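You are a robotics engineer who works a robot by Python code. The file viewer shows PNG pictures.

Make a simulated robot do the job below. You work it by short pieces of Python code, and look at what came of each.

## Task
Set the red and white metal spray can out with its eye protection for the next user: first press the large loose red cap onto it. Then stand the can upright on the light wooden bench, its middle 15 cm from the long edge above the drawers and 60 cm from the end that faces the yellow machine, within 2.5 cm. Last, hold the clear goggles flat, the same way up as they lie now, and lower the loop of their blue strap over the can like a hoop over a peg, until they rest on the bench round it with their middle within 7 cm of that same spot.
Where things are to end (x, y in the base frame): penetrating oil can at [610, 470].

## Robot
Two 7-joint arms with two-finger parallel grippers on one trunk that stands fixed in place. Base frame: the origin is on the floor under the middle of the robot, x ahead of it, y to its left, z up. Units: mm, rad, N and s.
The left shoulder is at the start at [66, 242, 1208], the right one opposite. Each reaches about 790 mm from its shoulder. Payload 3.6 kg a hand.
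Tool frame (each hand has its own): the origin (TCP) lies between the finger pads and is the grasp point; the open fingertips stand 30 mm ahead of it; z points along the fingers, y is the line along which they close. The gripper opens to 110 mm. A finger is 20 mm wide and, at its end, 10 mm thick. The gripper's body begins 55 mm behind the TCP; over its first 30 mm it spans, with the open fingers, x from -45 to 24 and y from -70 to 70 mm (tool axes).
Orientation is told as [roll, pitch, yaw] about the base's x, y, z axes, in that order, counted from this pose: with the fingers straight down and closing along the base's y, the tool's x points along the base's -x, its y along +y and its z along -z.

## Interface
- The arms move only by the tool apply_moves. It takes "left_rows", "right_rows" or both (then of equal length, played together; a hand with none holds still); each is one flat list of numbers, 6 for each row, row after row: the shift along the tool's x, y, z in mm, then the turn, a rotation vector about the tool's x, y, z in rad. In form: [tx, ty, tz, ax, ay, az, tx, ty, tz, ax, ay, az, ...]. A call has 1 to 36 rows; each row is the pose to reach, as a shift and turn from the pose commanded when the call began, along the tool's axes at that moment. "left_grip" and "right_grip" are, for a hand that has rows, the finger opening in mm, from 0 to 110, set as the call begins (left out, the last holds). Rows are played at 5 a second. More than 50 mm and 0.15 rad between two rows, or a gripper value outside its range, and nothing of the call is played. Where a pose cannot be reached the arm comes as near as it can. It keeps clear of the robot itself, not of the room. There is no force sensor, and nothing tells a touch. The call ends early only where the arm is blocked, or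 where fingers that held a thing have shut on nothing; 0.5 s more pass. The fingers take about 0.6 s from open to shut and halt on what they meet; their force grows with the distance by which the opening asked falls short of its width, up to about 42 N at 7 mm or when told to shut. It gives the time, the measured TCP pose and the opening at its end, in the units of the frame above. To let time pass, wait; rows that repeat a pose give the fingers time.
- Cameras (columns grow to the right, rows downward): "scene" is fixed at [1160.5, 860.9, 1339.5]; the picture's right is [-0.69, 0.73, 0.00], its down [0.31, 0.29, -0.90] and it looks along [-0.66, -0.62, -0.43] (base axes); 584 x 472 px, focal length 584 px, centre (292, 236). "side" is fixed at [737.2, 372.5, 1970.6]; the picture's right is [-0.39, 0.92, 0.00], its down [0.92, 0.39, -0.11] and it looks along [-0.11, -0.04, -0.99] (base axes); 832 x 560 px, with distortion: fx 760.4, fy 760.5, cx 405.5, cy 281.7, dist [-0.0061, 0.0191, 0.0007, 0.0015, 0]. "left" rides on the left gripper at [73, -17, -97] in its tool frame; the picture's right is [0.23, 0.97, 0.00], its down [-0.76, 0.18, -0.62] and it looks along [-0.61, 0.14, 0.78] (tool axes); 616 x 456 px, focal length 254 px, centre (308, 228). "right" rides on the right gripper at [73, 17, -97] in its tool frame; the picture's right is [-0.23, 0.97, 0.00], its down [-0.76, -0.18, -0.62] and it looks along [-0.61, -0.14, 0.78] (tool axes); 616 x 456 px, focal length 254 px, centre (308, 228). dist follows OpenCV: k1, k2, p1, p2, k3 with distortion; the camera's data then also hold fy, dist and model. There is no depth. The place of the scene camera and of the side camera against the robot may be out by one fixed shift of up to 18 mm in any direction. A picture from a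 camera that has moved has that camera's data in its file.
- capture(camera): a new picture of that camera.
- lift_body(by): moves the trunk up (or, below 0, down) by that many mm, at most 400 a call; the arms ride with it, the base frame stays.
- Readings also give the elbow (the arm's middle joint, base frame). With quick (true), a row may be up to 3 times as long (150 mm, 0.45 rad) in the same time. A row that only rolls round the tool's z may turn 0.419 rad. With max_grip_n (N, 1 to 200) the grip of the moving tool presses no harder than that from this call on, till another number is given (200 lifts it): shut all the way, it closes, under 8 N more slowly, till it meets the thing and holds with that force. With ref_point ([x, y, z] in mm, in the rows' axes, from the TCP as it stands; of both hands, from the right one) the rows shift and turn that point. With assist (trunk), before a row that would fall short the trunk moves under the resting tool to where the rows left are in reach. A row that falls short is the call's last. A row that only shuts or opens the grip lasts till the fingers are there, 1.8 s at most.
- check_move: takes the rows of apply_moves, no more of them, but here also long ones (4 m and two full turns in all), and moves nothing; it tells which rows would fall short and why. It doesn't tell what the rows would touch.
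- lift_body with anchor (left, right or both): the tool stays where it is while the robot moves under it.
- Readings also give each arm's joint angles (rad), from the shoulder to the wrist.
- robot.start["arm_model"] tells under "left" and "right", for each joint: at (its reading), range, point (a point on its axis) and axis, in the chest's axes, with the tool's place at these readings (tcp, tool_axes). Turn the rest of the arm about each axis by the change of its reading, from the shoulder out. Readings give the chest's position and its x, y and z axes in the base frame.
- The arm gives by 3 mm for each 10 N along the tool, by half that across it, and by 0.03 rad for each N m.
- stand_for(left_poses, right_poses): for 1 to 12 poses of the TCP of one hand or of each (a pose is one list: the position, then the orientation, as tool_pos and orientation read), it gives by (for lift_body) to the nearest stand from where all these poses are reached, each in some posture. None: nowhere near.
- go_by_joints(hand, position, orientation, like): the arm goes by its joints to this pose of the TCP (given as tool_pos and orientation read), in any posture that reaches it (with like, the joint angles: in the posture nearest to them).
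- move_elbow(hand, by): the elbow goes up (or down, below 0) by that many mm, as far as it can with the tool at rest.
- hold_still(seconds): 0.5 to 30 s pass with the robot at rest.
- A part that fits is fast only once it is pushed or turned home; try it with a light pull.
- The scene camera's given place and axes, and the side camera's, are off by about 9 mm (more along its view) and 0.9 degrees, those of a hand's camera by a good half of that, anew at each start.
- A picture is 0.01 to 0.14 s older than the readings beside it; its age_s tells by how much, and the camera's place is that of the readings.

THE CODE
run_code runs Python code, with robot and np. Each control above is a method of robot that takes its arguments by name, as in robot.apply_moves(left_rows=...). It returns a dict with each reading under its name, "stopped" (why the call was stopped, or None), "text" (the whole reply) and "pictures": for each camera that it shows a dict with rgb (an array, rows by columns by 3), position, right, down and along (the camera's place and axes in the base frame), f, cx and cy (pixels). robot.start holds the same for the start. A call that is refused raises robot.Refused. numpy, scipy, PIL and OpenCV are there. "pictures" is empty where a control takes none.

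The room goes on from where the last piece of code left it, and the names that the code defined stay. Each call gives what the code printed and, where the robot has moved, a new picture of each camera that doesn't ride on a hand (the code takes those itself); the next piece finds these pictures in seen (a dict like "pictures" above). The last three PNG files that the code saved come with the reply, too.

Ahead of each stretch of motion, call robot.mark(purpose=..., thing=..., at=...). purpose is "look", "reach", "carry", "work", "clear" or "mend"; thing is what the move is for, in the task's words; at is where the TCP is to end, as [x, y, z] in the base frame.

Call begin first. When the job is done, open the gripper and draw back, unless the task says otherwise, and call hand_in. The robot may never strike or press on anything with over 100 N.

Request:
begin()

```text
The code runs in /workdir/runs/start0.
clock: 0.0
left_tool_pos: [400.5, 404.6, 1201.2]
left_orientation: [-0.001, -0.002, 0.002]
left_gripper_width: 109.9
left_joint angles: [2.464, 1.253, -1.89, 1.815, 2.861, -2.464, 1.541]
left_elbow: [161.6, 530.7, 1286.1]
right_tool_pos: [502.3, -386.8, 1176.6]
right_orientation: [0.0, 0.001, 0.001]
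right_gripper_width: 109.8
right_joint angles: [2.096, 1.002, -1.642, 1.464, -2.262, 2.358, 2.745]
right_elbow: [243.0, -493.1, 1282.0]
trunk travel left (down, up): [-323.0, 440.0]
chest position: [47.2, -0.6, 1211.6]
chest axes: [[0.9918, 0.0004, -0.1277], [-0.0004, 1.0, 0.0], [0.1277, 0.0001, 0.9918]]
at 0 s; pictures: scene, side
```

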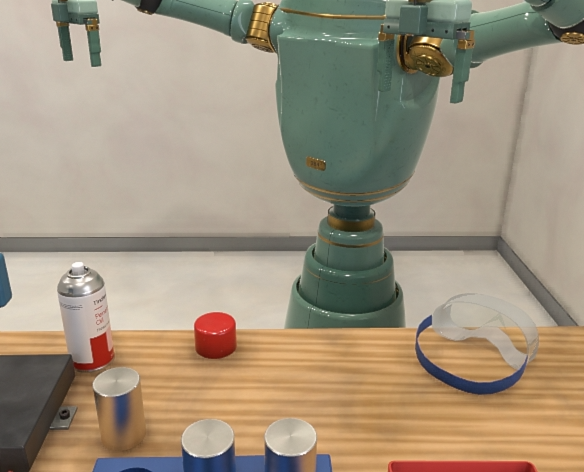

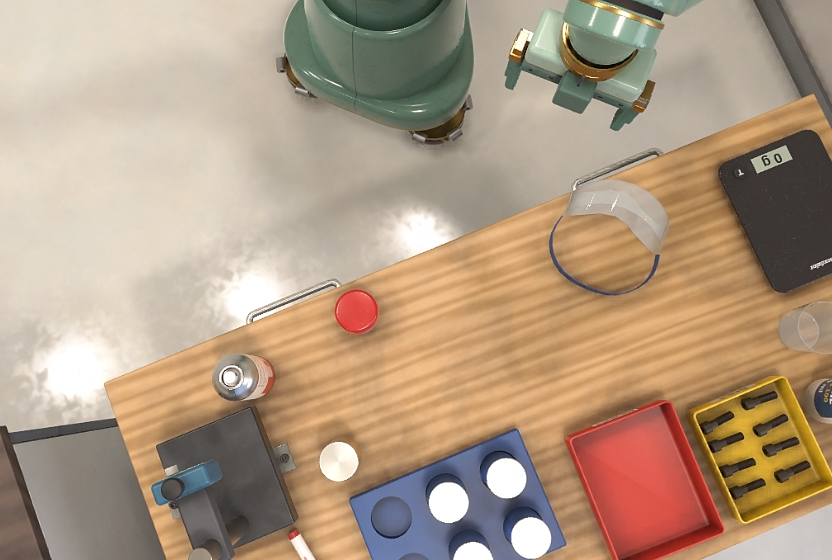

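```python
import cv2, json
from PIL import Image
s=robot.start
print(s.keys())
for k,v in s.items():
    if k not in('pictures',): print(k, v)
for k,p in s['pictures'].items():
    print(k,{a:(b if a!='rgb' else b.shape) for a,b in p.items()})
def save(p,name,scale=1,box=None):
    im=Image.fromarray(p['rgb'] if isinstance(p,dict) else p)
    if box: im=im.crop(box)
    im=im.resize((int(im.width*scale),int(im.height*scale)),Image.LANCZOS)
    im.save(name)
L=robot.capture(camera='left'); R=robot.capture(camera='right')
print(L['text'])
save(L['pictures']['left'],'l.png',2); save(R['pictures']['right'],'r.png',2)
save(s['pictures']['side'],'s.png',2)
```

```text
dict_keys(['stopped', 'text', 'clock', 'left_tool_pos', 'left_orientation', 'left_gripper_width', 'left_joint angles', 'left_elbow', 'right_tool_pos', 'right_orientation', 'right_gripper_width', 'right_joint angles', 'right_elbow', 'trunk travel left (down, up)', 'chest position', 'chest axes', 'pictures', 'arm_model'])
stopped None
text clock: 0.0
left_tool_pos: [400.5, 404.6, 1201.2]
left_orientation: [-0.001, -0.002, 0.002]
left_gripper_width: 109.9
left_joint angles: [2.464, 1.253, -1.89, 1.815, 2.861, -2.464, 1.541]
left_elbow: [161.6, 530.7, 1286.1]
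right_tool_pos: [502.3, -386.8, 1176.6]
right_orientation: [0.0, 0.001, 0.001]
right_gripper_width: 109.8
right_joint angles: [2.096, 1.002, -1.642, 1.464, -2.262, 2.358, 2.745]
right_elbow: [243.0, -493.1, 1282.0]
trunk travel left (down, up): [-323.0, 440.0]
chest position: [47.2, -0.6, 1211.6]
chest axes: [[0.9918, 0.0004, -0.1277], [-0.0004, 1.0, 0.0], [0.1277, 0.0001, 0.9918]]
clock 0.0
left_tool_pos [400.5, 404.6, 1201.2]
left_orientation [-0.001, -0.002, 0.002]
left_gripper_width 109.9
left_joint angles [2.464, 1.253, -1.89, 1.815, 2.861, -2.464, 1.541]
left_elbow [161.6, 530.7, 1286.1]
right_tool_pos [502.3, -386.8, 1176.6]
right_orientation [0.0, 0.001, 0.001]
right_gripper_width 109.8
right_joint angles [2.096, 1.002, -1.642, 1.464, -2.262, 2.358, 2.745]
right_elbow [243.0, -493.1, 1282.0]
trunk travel left (down, up) [-323.0, 440.0]
chest position [47.2, -0.6, 1211.6]
chest axes [[0.9918, 0.0004, -0.1277], [-0.0004, 1.0, 0.0], [0.1277, 0.0001, 0.9918]]
arm_model {'left': {'at': [2.4644, 1.2535, -1.89002, 1.81549, 2.8599, -2.46493, 1.54043], 'range': [[-1.15192, 2.96706], [-0.40143, 2.56563], [-2.56563, 2.56563], [0.03491, 2.51327], [-2.86234, 2.86234], [-2.86234, 2.86234], [-3.00197, 3.00197]], 'point': [[19.4, 173.7, 0.2], [19.4, 241.7, 0.2], [37.7, 330.6, 23.0], [104.0, 529.5, 90.9], [183.2, 506.6, 141.2], [327.8, 405.2, 226.0], [334.8, 405.2, 171.4]], 'axis': [[0.0, -1.0, 0.0], [-0.7796, 0.0, 0.6262], [-0.1954, -0.9501, -0.2432], [0.5536, 0.0979, -0.827], [-0.7381, 0.5175, -0.4328], [-0.9225, -0.0272, 0.3851], [-0.1282, 0.0003, 0.9918]], 'slides': [False, False, False, False, False, False, False], 'tcp': [352.1, 405.2, 37.6], 'tool_axes': [[-0.9918, -0.0012, -0.1282], [-0.0012, 1.0, -0.0004], [0.1282, -0.0003, -0.9918]]}, 'right': {'at': [2.09631, 1.00112,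 -1.64166, 1.46398, -2.2616, 2.35724, 2.74488], 'range': [[-1.15192, 2.96706], [-0.40143, 2.56563], [-2.56563, 2.56563], [0.03491, 2.51327], [-2.86234, 2.86234], [-2.86234, 2.86234], [-3.00197, 3.00197]], 'point': [[19.4, -173.7, 0.2], [19.4, -241.7, 0.2], [63.1, -320.6, 25.5], [187.2, -488.8, 95.2], [272.7, -473.8, 137.6], [430.8, -386.6, 213.4], [437.9, -386.6, 158.9]], 'axis': [[0.0, -1.0, 0.0], [0.502, 0.0, -0.8648], [0.4665, -0.842, 0.2708], [-0.4492, 0.0382, 0.8926], [0.8073, 0.4453, 0.3872], [0.3963, 0.7987, -0.4529], [0.1279, 0.0004, -0.9918]], 'slides': [False, False, False, False, False, False, False], 'tcp': [455.1, -386.5, 25.0], 'tool_axes': [[-0.9918, 0.0007, -0.1279], [0.0006, 1.0, 0.0005], [0.1279, 0.0004, -0.9918]]}}
scene {'position': array([1160.5,  860.9, 1339.5]), 'right': array([-0.6874,  0.7263,  0.    ]), 'down': array([ 0.31  ,  0.2934, -0.9044]), 'along': array([-0.6568, -0.6216, -0.4268]), 'f': 584.5, 'cx': 292.0, 'cy': 236.0, 'age_s': 0.104, 'rgb': (472, 584, 3)}
right {'position': array([ 430.3, -369.4, 1271.9]), 'right': array([ 2.266e-01,  9.740e-01, -3.000e-04]), 'down': array([ 0.7621, -0.1771,  0.6226]), 'along': array([ 0.6064, -0.1413, -0.7825]), 'f': 254.3, 'cx': 308.0, 'cy': 228.0, 'age_s': 0.048, 'rgb': (456, 616, 3)}
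left {'position': array([ 327.5,  387.3, 1300.5]), 'right': array([-2.295e-01,  9.733e-01, -6.000e-04]), 'down': array([0.7603, 0.1797, 0.6243]), 'along': array([ 0.6077,  0.1427, -0.7813]), 'f': 254.3, 'cx': 308.0, 'cy': 228.0, 'age_s': 0.019, 'rgb': (456, 616, 3)}
side {'position': array([ 737.2,  372.5, 1970.6]), 'right': array([-0.3879,  0.9217,  0.    ]), 'down': array([ 0.9156,  0.3854, -0.1146]), 'along': array([-0.1056, -0.0444, -0.9934]), 'f': 760.4, 'cx': 405.5, 'cy': 281.7, 'fy': 760.5, 'dist': array([-0.0061,  0.0191,  0.0007,  0.0015,  0.    ]), 'model': 'radial', 'age_s': 0.074, 'rgb': (560, 832, 3)}
taken
at 0 s; pictures: l.png, r.png, s.png
```

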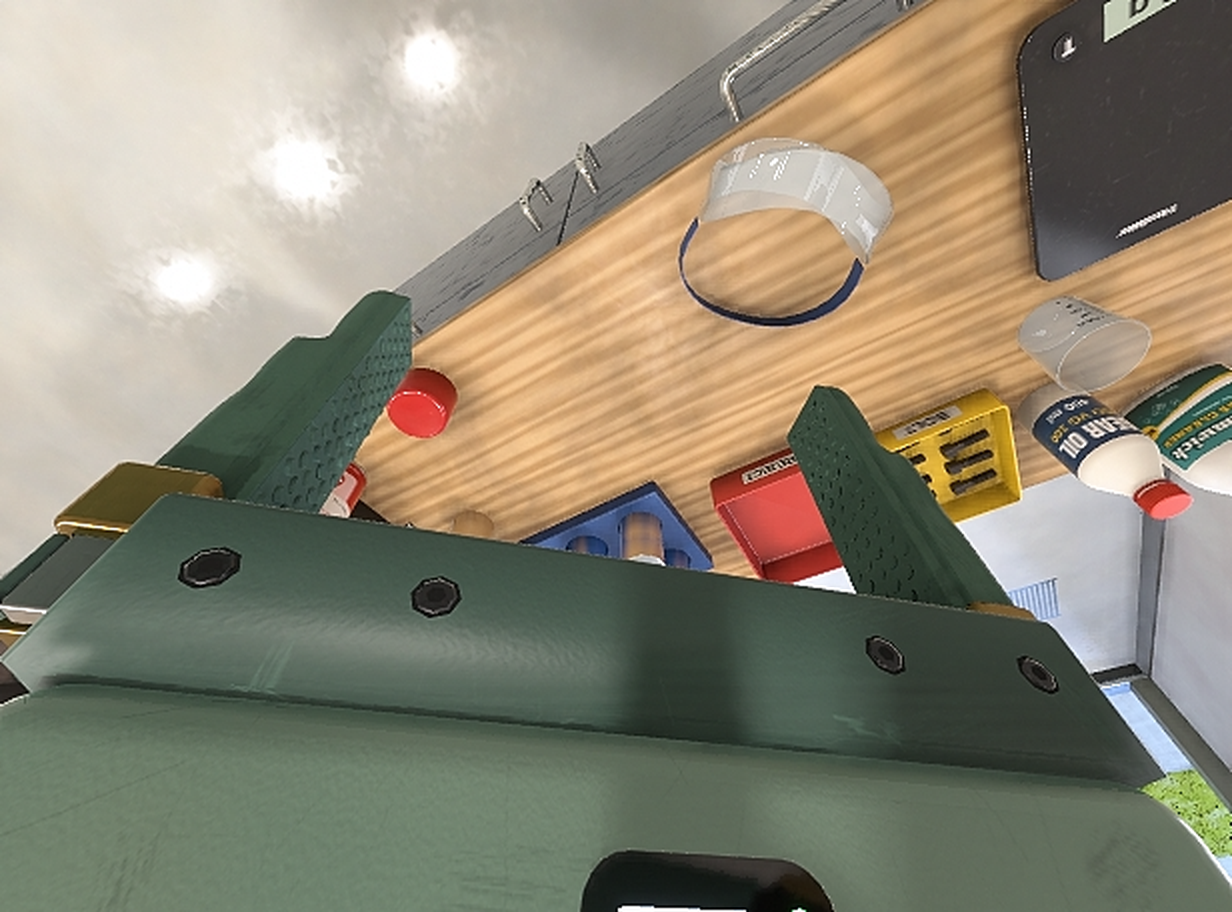

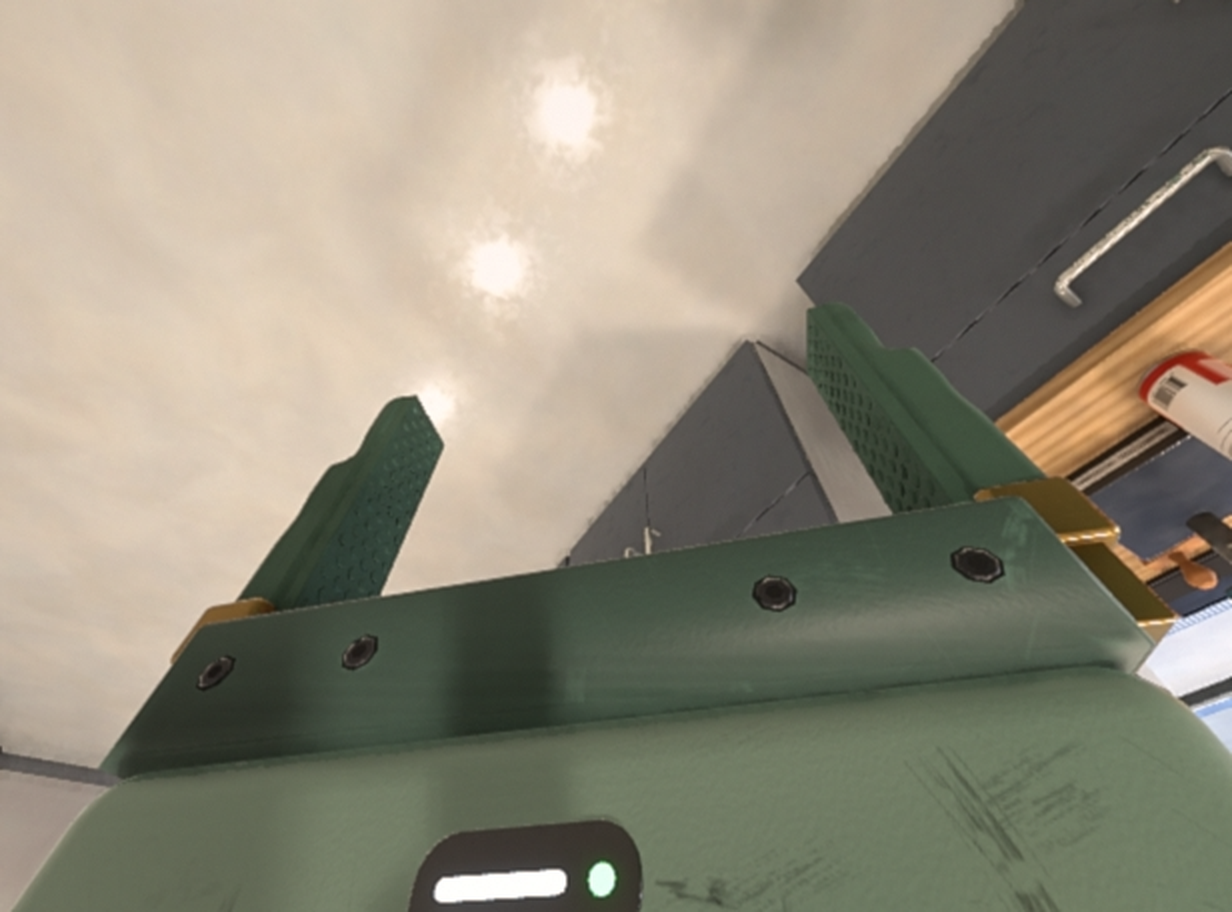

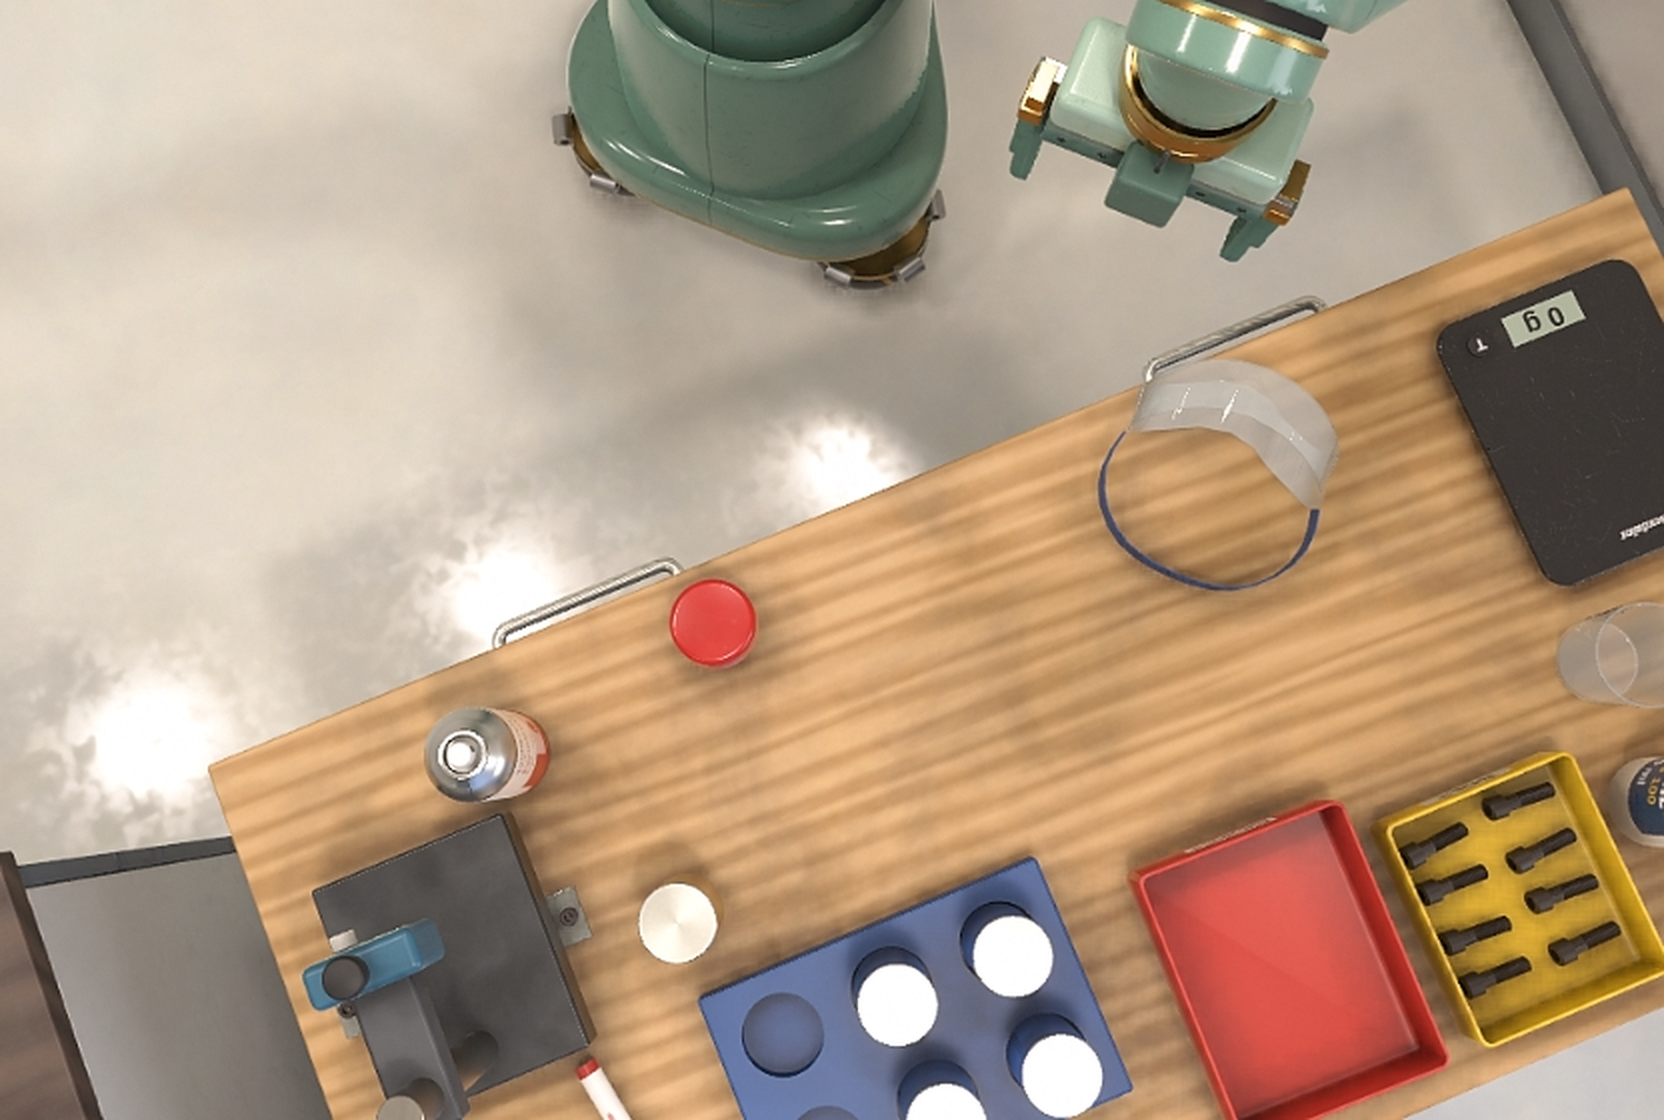

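```python
P0=dict(s['pictures']); P0['left']=L['pictures']['left']; P0['right']=R['pictures']['right']
def crop(p,name,box,scale=6,grid=10):
    from PIL import ImageDraw
    im=Image.fromarray(p['rgb']).crop(box)
    im=im.resize((int(im.width*scale),int(im.height*scale)),Image.BICUBIC)
    d=ImageDraw.Draw(im)
    x0,y0,x1,y1=box
    if grid:
        for x in range((x0//grid+1)*grid,x1,grid):
            X=(x-x0+0.5)*scale
            d.line([(X,0),(X,8)],fill=(0,255,0)); d.text((X+2,8),str(x),fill=(0,255,0))
        for y in range((y0//grid+1)*grid,y1,grid):
            Y=(y-y0+0.5)*scale
            d.line([(0,Y),(8,Y)],fill=(0,255,0)); d.text((10,Y-5),str(y),fill=(0,255,0))
        for x in range((x0//grid+1)*grid,x1,grid):
            for y in range((y0//grid+1)*grid,y1,grid):
                X=(x-x0+0.5)*scale;Y=(y-y0+0.5)*scale
                d.point((X,Y),fill=(0,255,0))
    im.save(name)
crop(P0['scene'],'a.png',(30,240,260,472),5)
crop(P0['scene'],'b.png',(390,270,570,410),7)
crop(P0['side'],'c.png',(530,140,690,310),7)
```

```text
at 0 s; pictures: a.png, b.png, c.png
```

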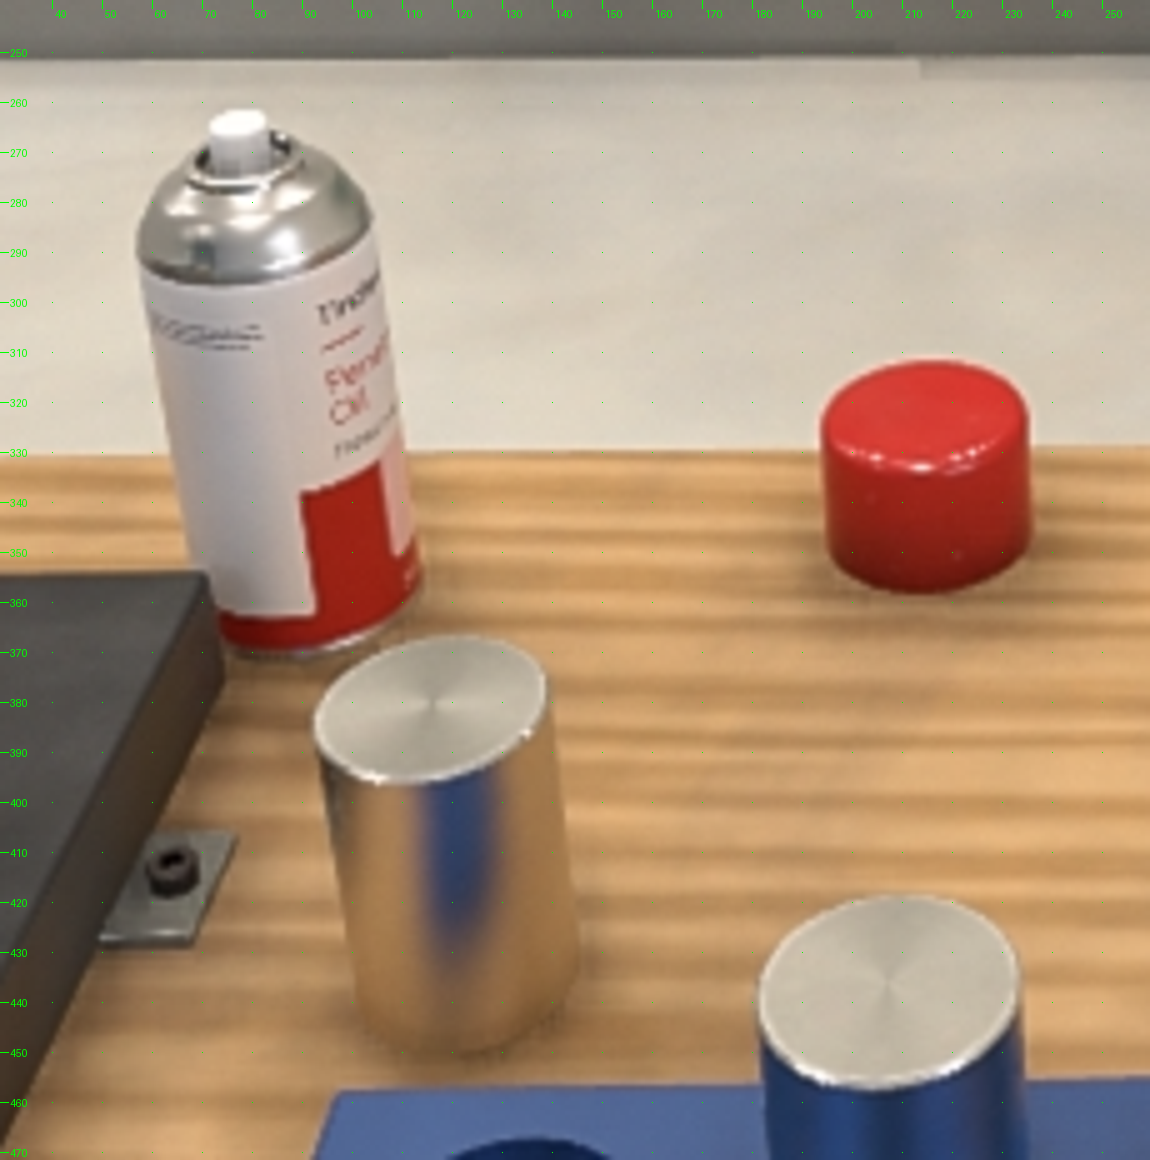

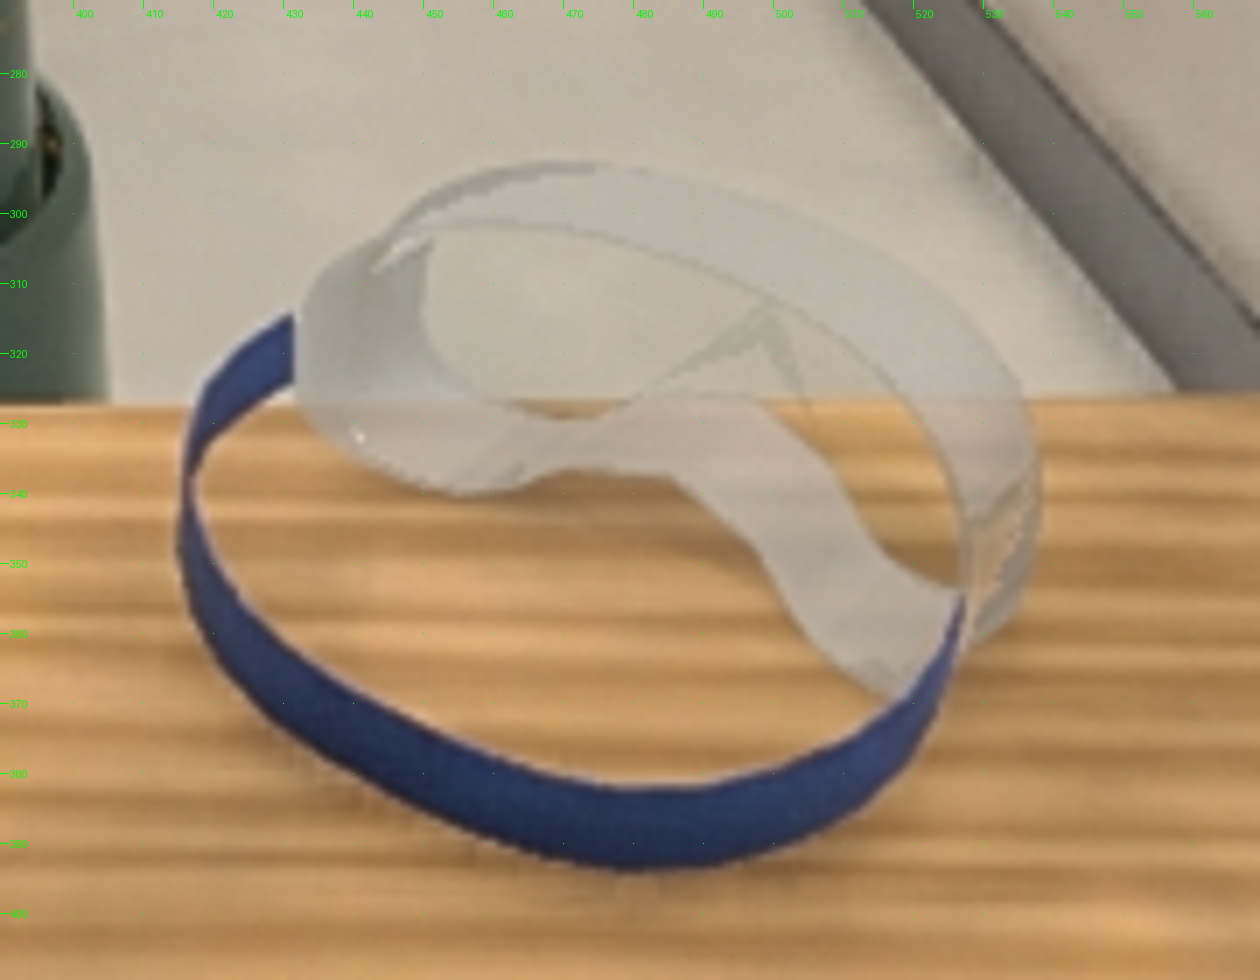

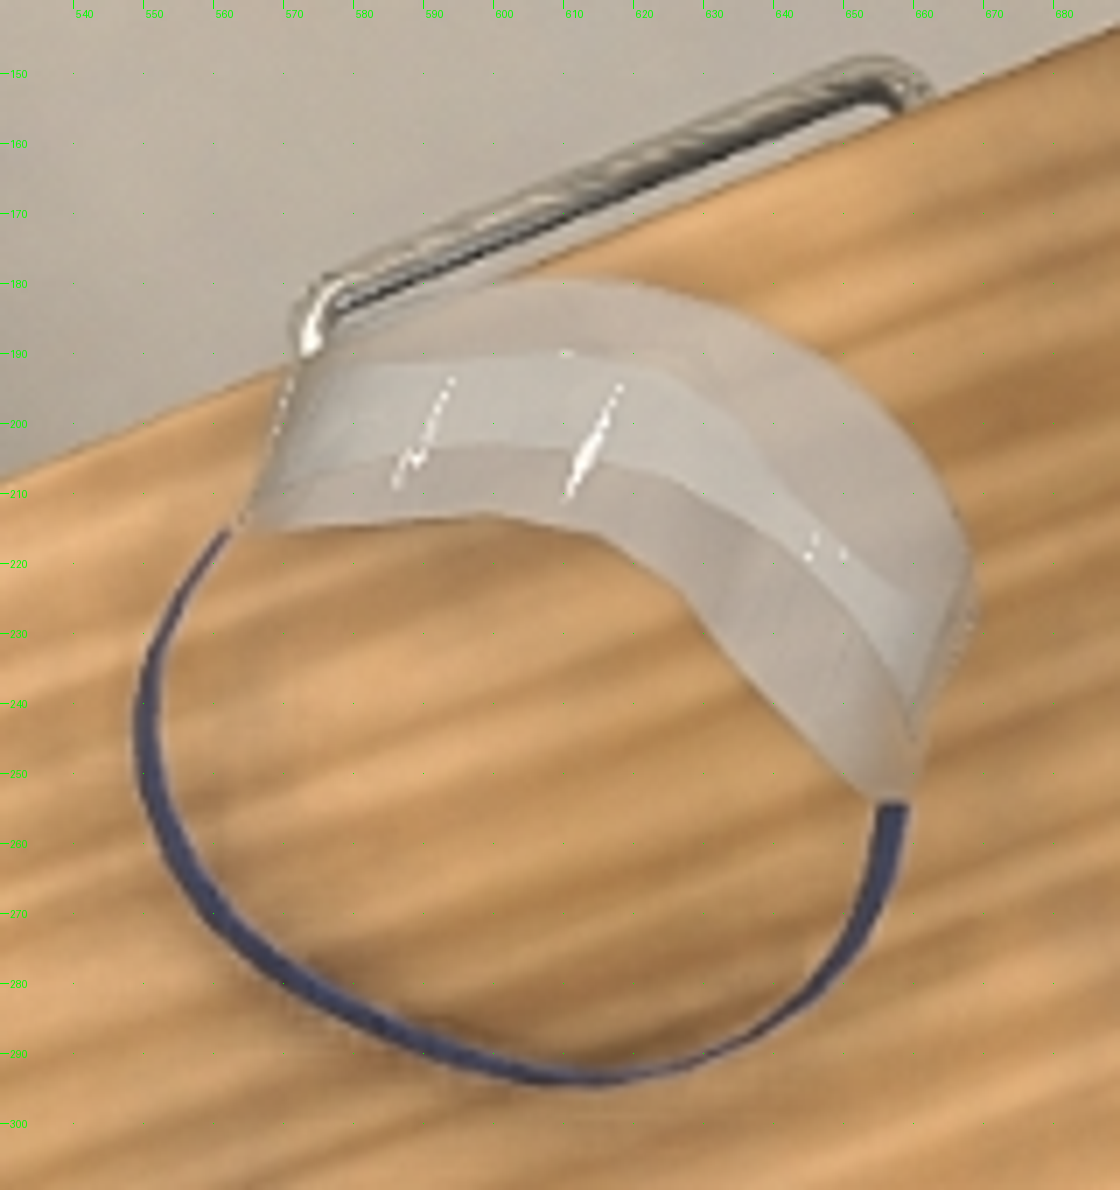

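```python
crop(P0['side'],'a.png',(190,270,400,500),5)
crop(P0['left'],'b.png',(320,50,470,180),8)
crop(P0['left'],'c.png',(150,150,380,300),6)
```

```text
at 0 s; pictures: a.png, b.png, c.png
```

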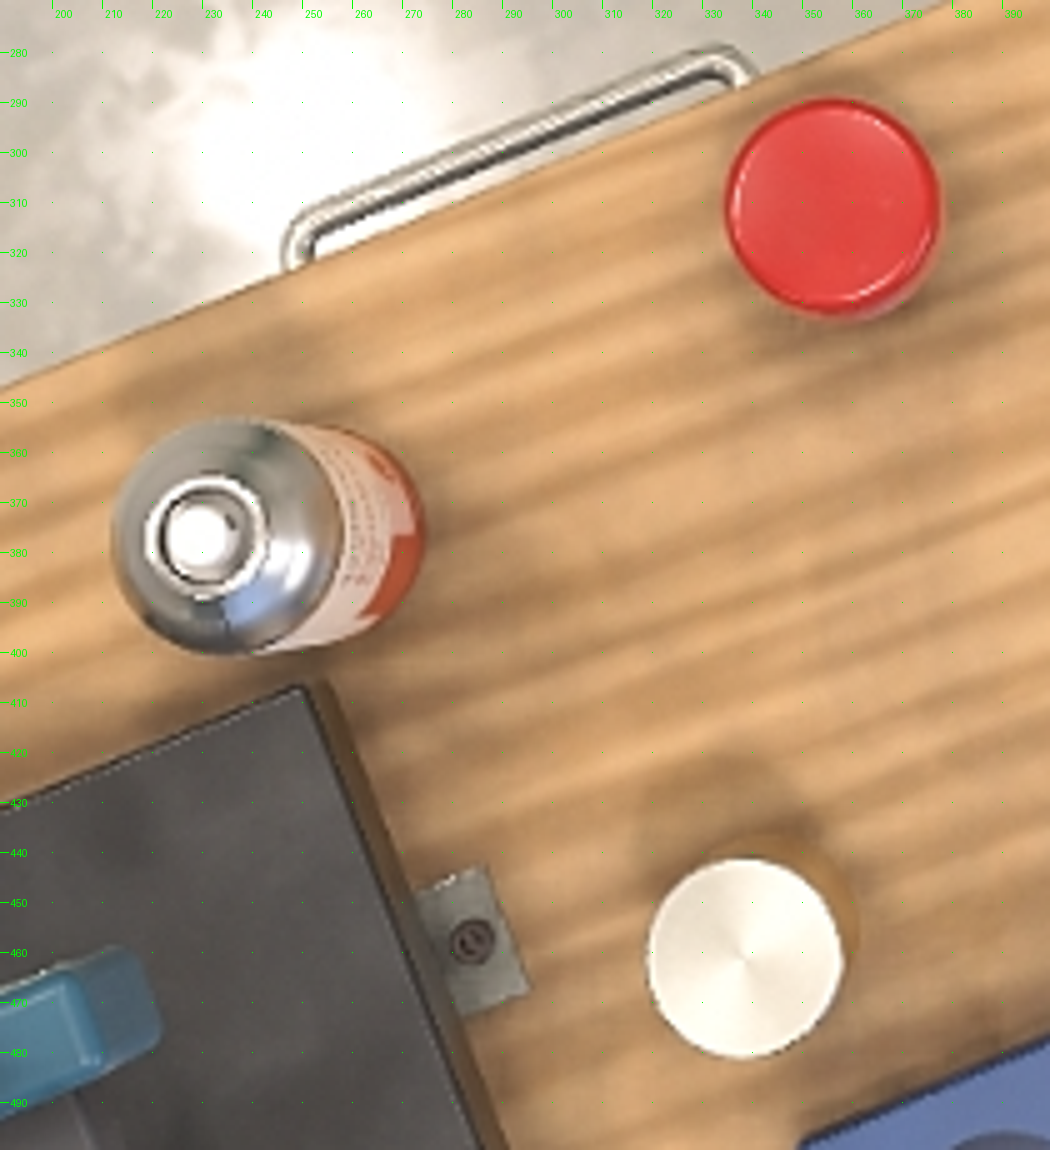

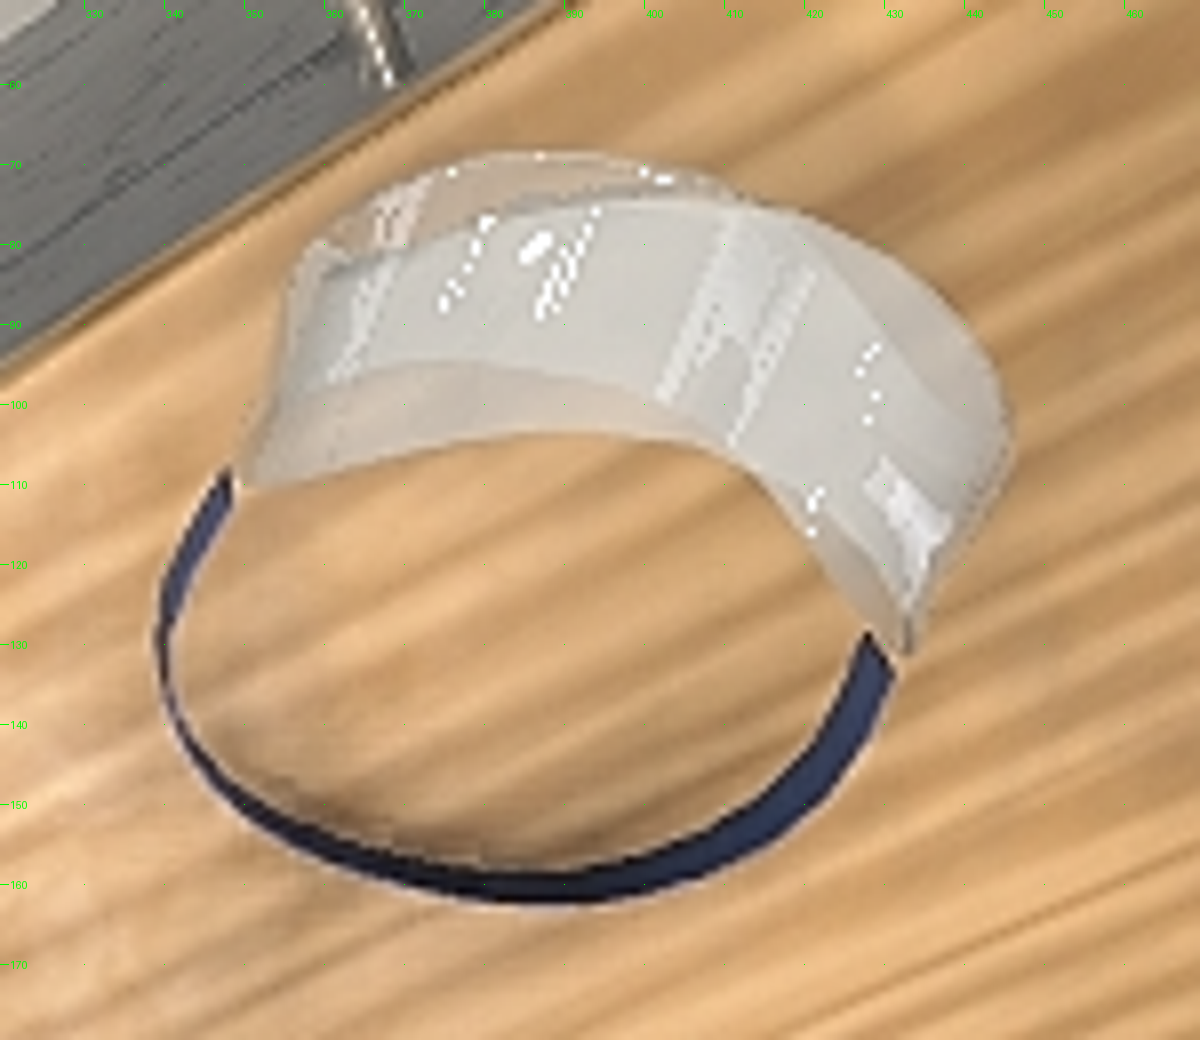

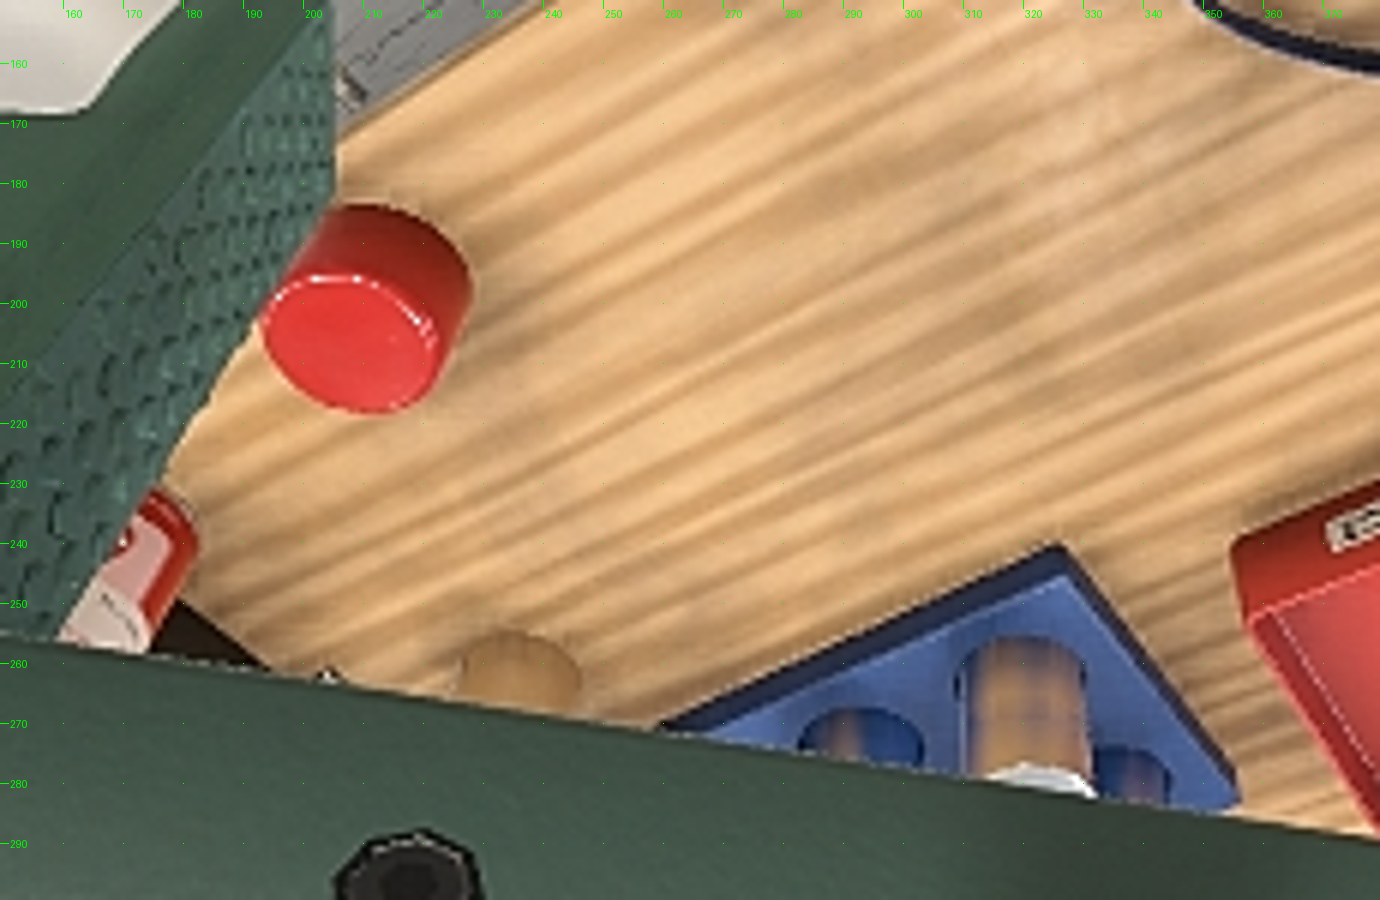

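```python
from scipy.spatial.transform import Rotation as Rot
from scipy.optimize import least_squares
np.set_printoptions(precision=3,suppress=True,linewidth=150)
def camR(p):
    M=np.array([p['right'],p['down'],p['along']],float)
    u,_,vt=np.linalg.svd(M); return u@vt
def Kd(p):
    K=np.array([[p['f'],0,p['cx']],[0,p.get('fy',p['f']),p['cy']],[0,0,1.]])
    return K,np.array(p.get('dist',np.zeros(5)),float)
def proj(p,X):
    X=np.atleast_2d(np.array(X,float)); K,d=Kd(p)
    Xc=(X-p['position'])@camR(p).T
    uv,_=cv2.projectPoints(Xc,np.zeros(3),np.zeros(3),K,d)
    return uv.reshape(-1,2)-0.5
def ray(p,uv):
    K,d=Kd(p)
    n=cv2.undistortPoints(np.array([[uv]],float)+0.5,K,d).ravel()
    v=camR(p).T@np.array([n[0],n[1],1.]); return v/np.linalg.norm(v)
def onz(p,uv,z):
    v=ray(p,uv); return p['position']+v*(z-p['position'][2])/v[2]
def tri(obs):
    A=np.zeros((3,3));b=np.zeros(3)
    for p,uv in obs:
        v=ray(p,uv);M=np.eye(3)-np.outer(v,v);A+=M;b+=M@p['position']
    X=np.linalg.solve(A,b)
    return X,[ (proj(p,X)[0]-np.array(uv)).round(1).tolist() for p,uv in obs]
sc,sd,lf,rt=P0['scene'],P0['side'],P0['left'],P0['right']
pts={
 'captop':[(sc,(214.5,323)),(sd,(356,311)),(lf,(207.5,207))],
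 'nozzle':[(sc,(77.2,264.5)),(sd,(229.5,377))],
 'steel':[(sc,(115.8,380.6)),(sd,(338.5,461))],
 'bolt':[(sc,(64.2,411.5)),(sd,(284.3,457.8))],
 'platecorner':[(sc,(76.8,406)),(sd,(285.8,443))],
 'blackcorner':[(sc,(70.5,354.3)),(sd,(250,406.8))],
 'strapL_top':[(sc,(431.3,314.5)),(sd,(562,215)),(lf,(348.3,112))],
 'strapR_top':[(sc,(527,354.5)),(sd,(659,254.3)),(lf,(431,133.5))],
 'strapR_bot':[(sd,(655,254.3)),(lf,(428,128.3))],
 'bluecornerR':[(sc,(330,455)),(sd,(516.5,429)),(lf,(327,245.5))],
 'bluecornerL':[(sc,(97,458.3)),(sd,(350,498.5))],
}
for k,o in pts.items():
    print(k,*tri(o))
    if len(o)==3:
        print('   sc-sd',tri(o[:2])[0],'sd-lf',tri(o[1:])[0],'sc-lf',tri([o[0],o[2]])[0])
```

```text
captop [687.452 256.39  832.603] [[3.3, -0.5], [-9.5, -3.1], [5.7, 1.6]]
   sc-sd [692.489 267.174 839.699] sd-lf [683.055 259.164 839.376] sc-lf [687.341 244.916 828.07 ]
nozzle [841.935 159.841 958.398] [[4.3, 0.1], [-3.5, 2.6]]
steel [896.513 332.95  887.471] [[5.7, -0.3], [-3.8, 2.8]]
bolt [933.819 254.601 816.089] [[5.3, -0.3], [-3.5, 2.7]]
platecorner [914.101 247.088 807.838] [[4.9, -0.3], [-3.3, 2.6]]
blackcorner [882.289 180.599 839.562] [[4.9, -0.1], [-3.6, 2.7]]
strapL_top [430.883 489.159 828.741] [[6.0, 0.8], [-8.7, -2.3], [2.4, 2.8]]
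   sc-sd [438.008 493.533 837.229] sd-lf [428.298 494.913 818.247] sc-lf [429.543 481.454 825.847]
strapR_top [430.802 646.132 831.257] [[8.0, 1.1], [-8.9, -2.5], [1.1, 2.5]]
   sc-sd [437.744 647.878 839.759] sd-lf [428.232 658.229 813.395] sc-lf [429.39  638.76  829.294]
strapR_bot [424.962 657.832 793.301] [[-4.3, 0.7], [3.7, -0.6]]
bluecornerR [756.547 548.072 813.228] [[4.6, 1.6], [-8.5, -2.3], [2.8, 1.5]]
   sc-sd [760.015 553.712 823.364] sd-lf [756.539 551.346 808.976] sc-lf [755.912 540.507 810.011]
bluecornerL [948.929 367.403 827.716] [[7.1, -0.6], [-4.2, 3.3]]
at 0 s; pictures: none, as the robot has not moved
```

```python
R0=np.diag([-1.,1,-1])
def toolR(o): return Rot.from_euler('xyz',o).as_matrix()@R0
def pose(r,h): return np.array(r[h+'_tool_pos'],float),toolR(r[h+'_orientation'])
def overlay(p,name,box,scale,Xs,grid=10,cols=None):
    from PIL import ImageDraw
    crop(p,name,box,scale,grid)
    im=Image.open(name);d=ImageDraw.Draw(im)
    for i,X in enumerate(Xs):
        uv=proj(p,X)
        q=[((u-box[0]+0.5)*scale,(v-box[1]+0.5)*scale) for u,v in uv]
        c=(255,0,255) if cols is None else cols[i]
        if len(q)==1: d.ellipse([q[0][0]-2,q[0][1]-2,q[0][0]+2,q[0][1]+2],outline=c)
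        else: d.line(q,fill=c)
    im.save(name)
def fingers(r,h):
    t,Rm=pose(r,h);w=r[h+'_gripper_width']/2
    out=[]
    for sg in(-1,1):
        out.append(np.array([[10,sg*w,30],[-10,sg*w,30],[-10,sg*(w+10),30],[10,sg*(w+10),30],[10,sg*w,30],[10,sg*w,-30],[-10,sg*w,-30],[-10,sg*w,30]])@Rm.T+t)
    return out
overlay(sc,'a.png',(360,0,490,115),8,fingers(s,'left'))
overlay(sc,'b.png',(30,0,130,85),10,fingers(s,'right'))
overlay(sd,'c.png',(490,0,670,140),7,fingers(s,'left'))
```

```text
at 0 s; pictures: a.png, b.png, c.png
```

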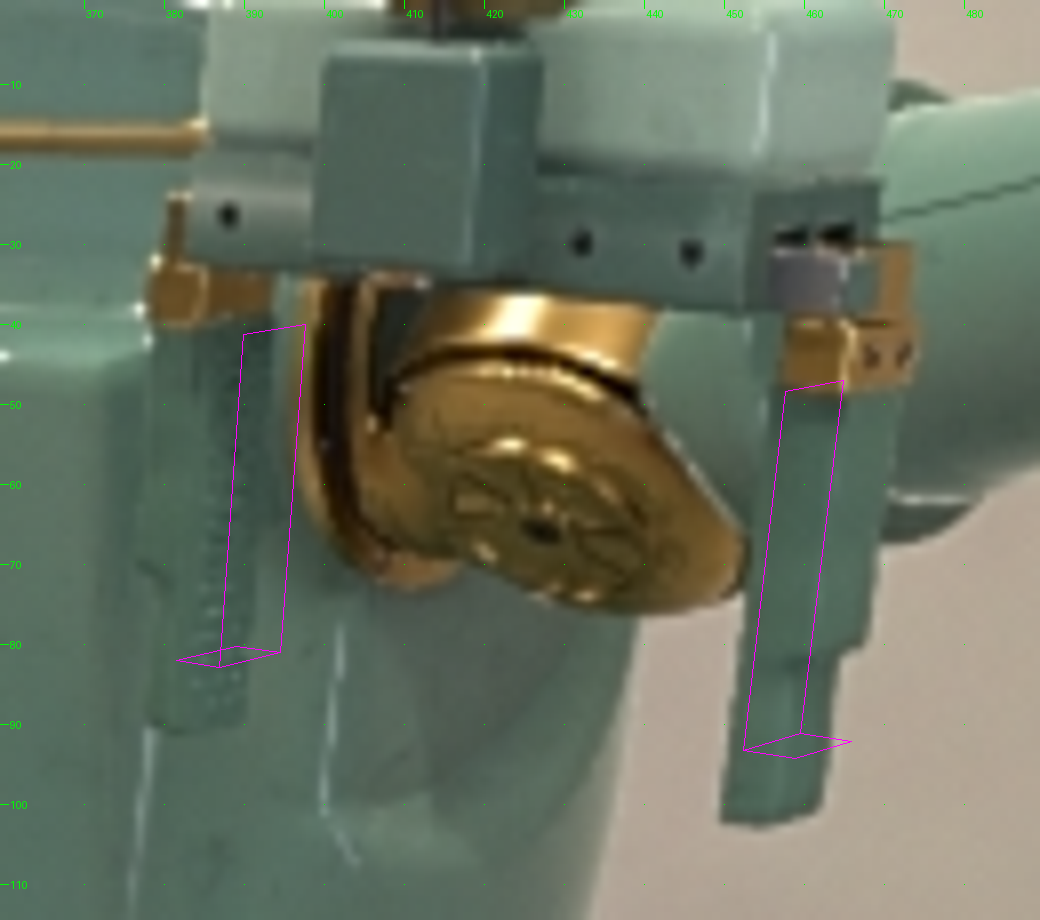

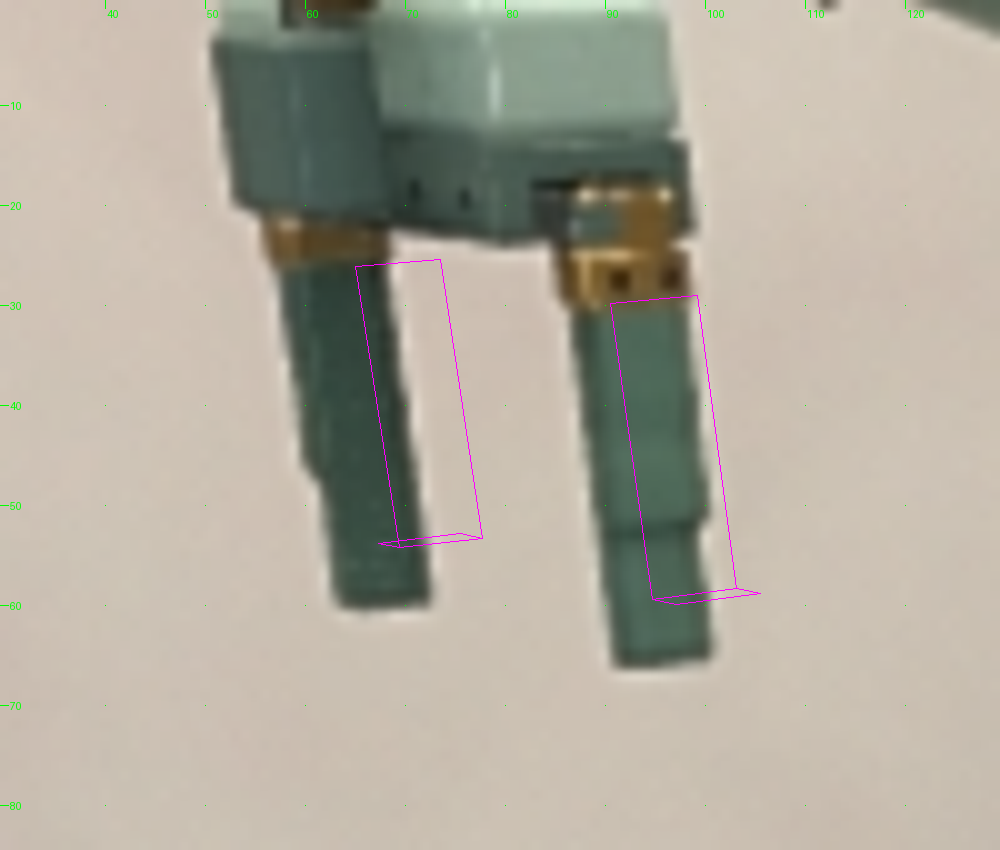

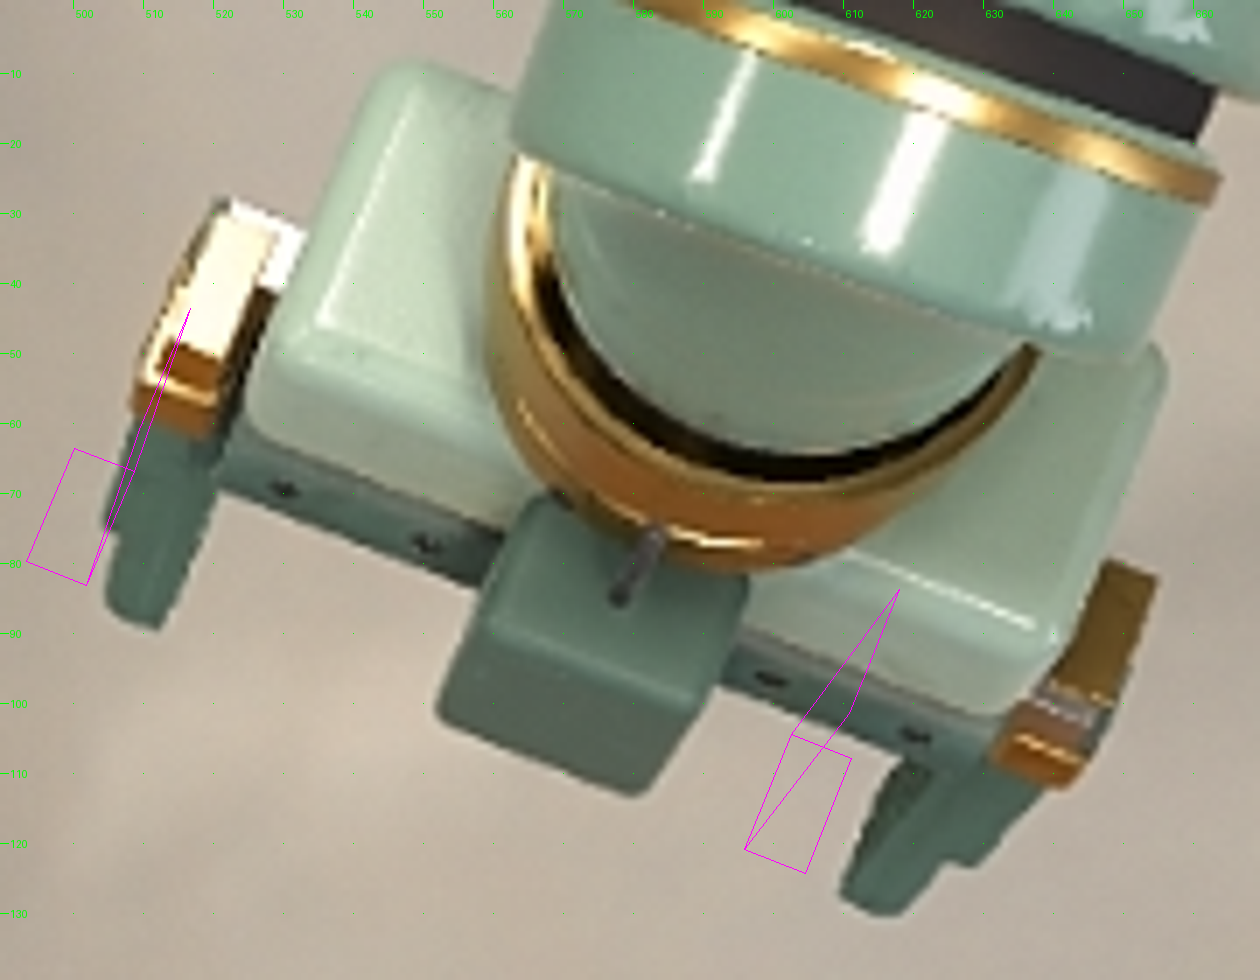

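```python
overlay(lf,'a.png',(90,120,520,320),3,fingers(s,'left'),grid=20)
overlay(rt,'b.png',(90,120,616,320),3,fingers(s,'right'),grid=20)
```

```text
at 0 s; pictures: a.png, b.png
```

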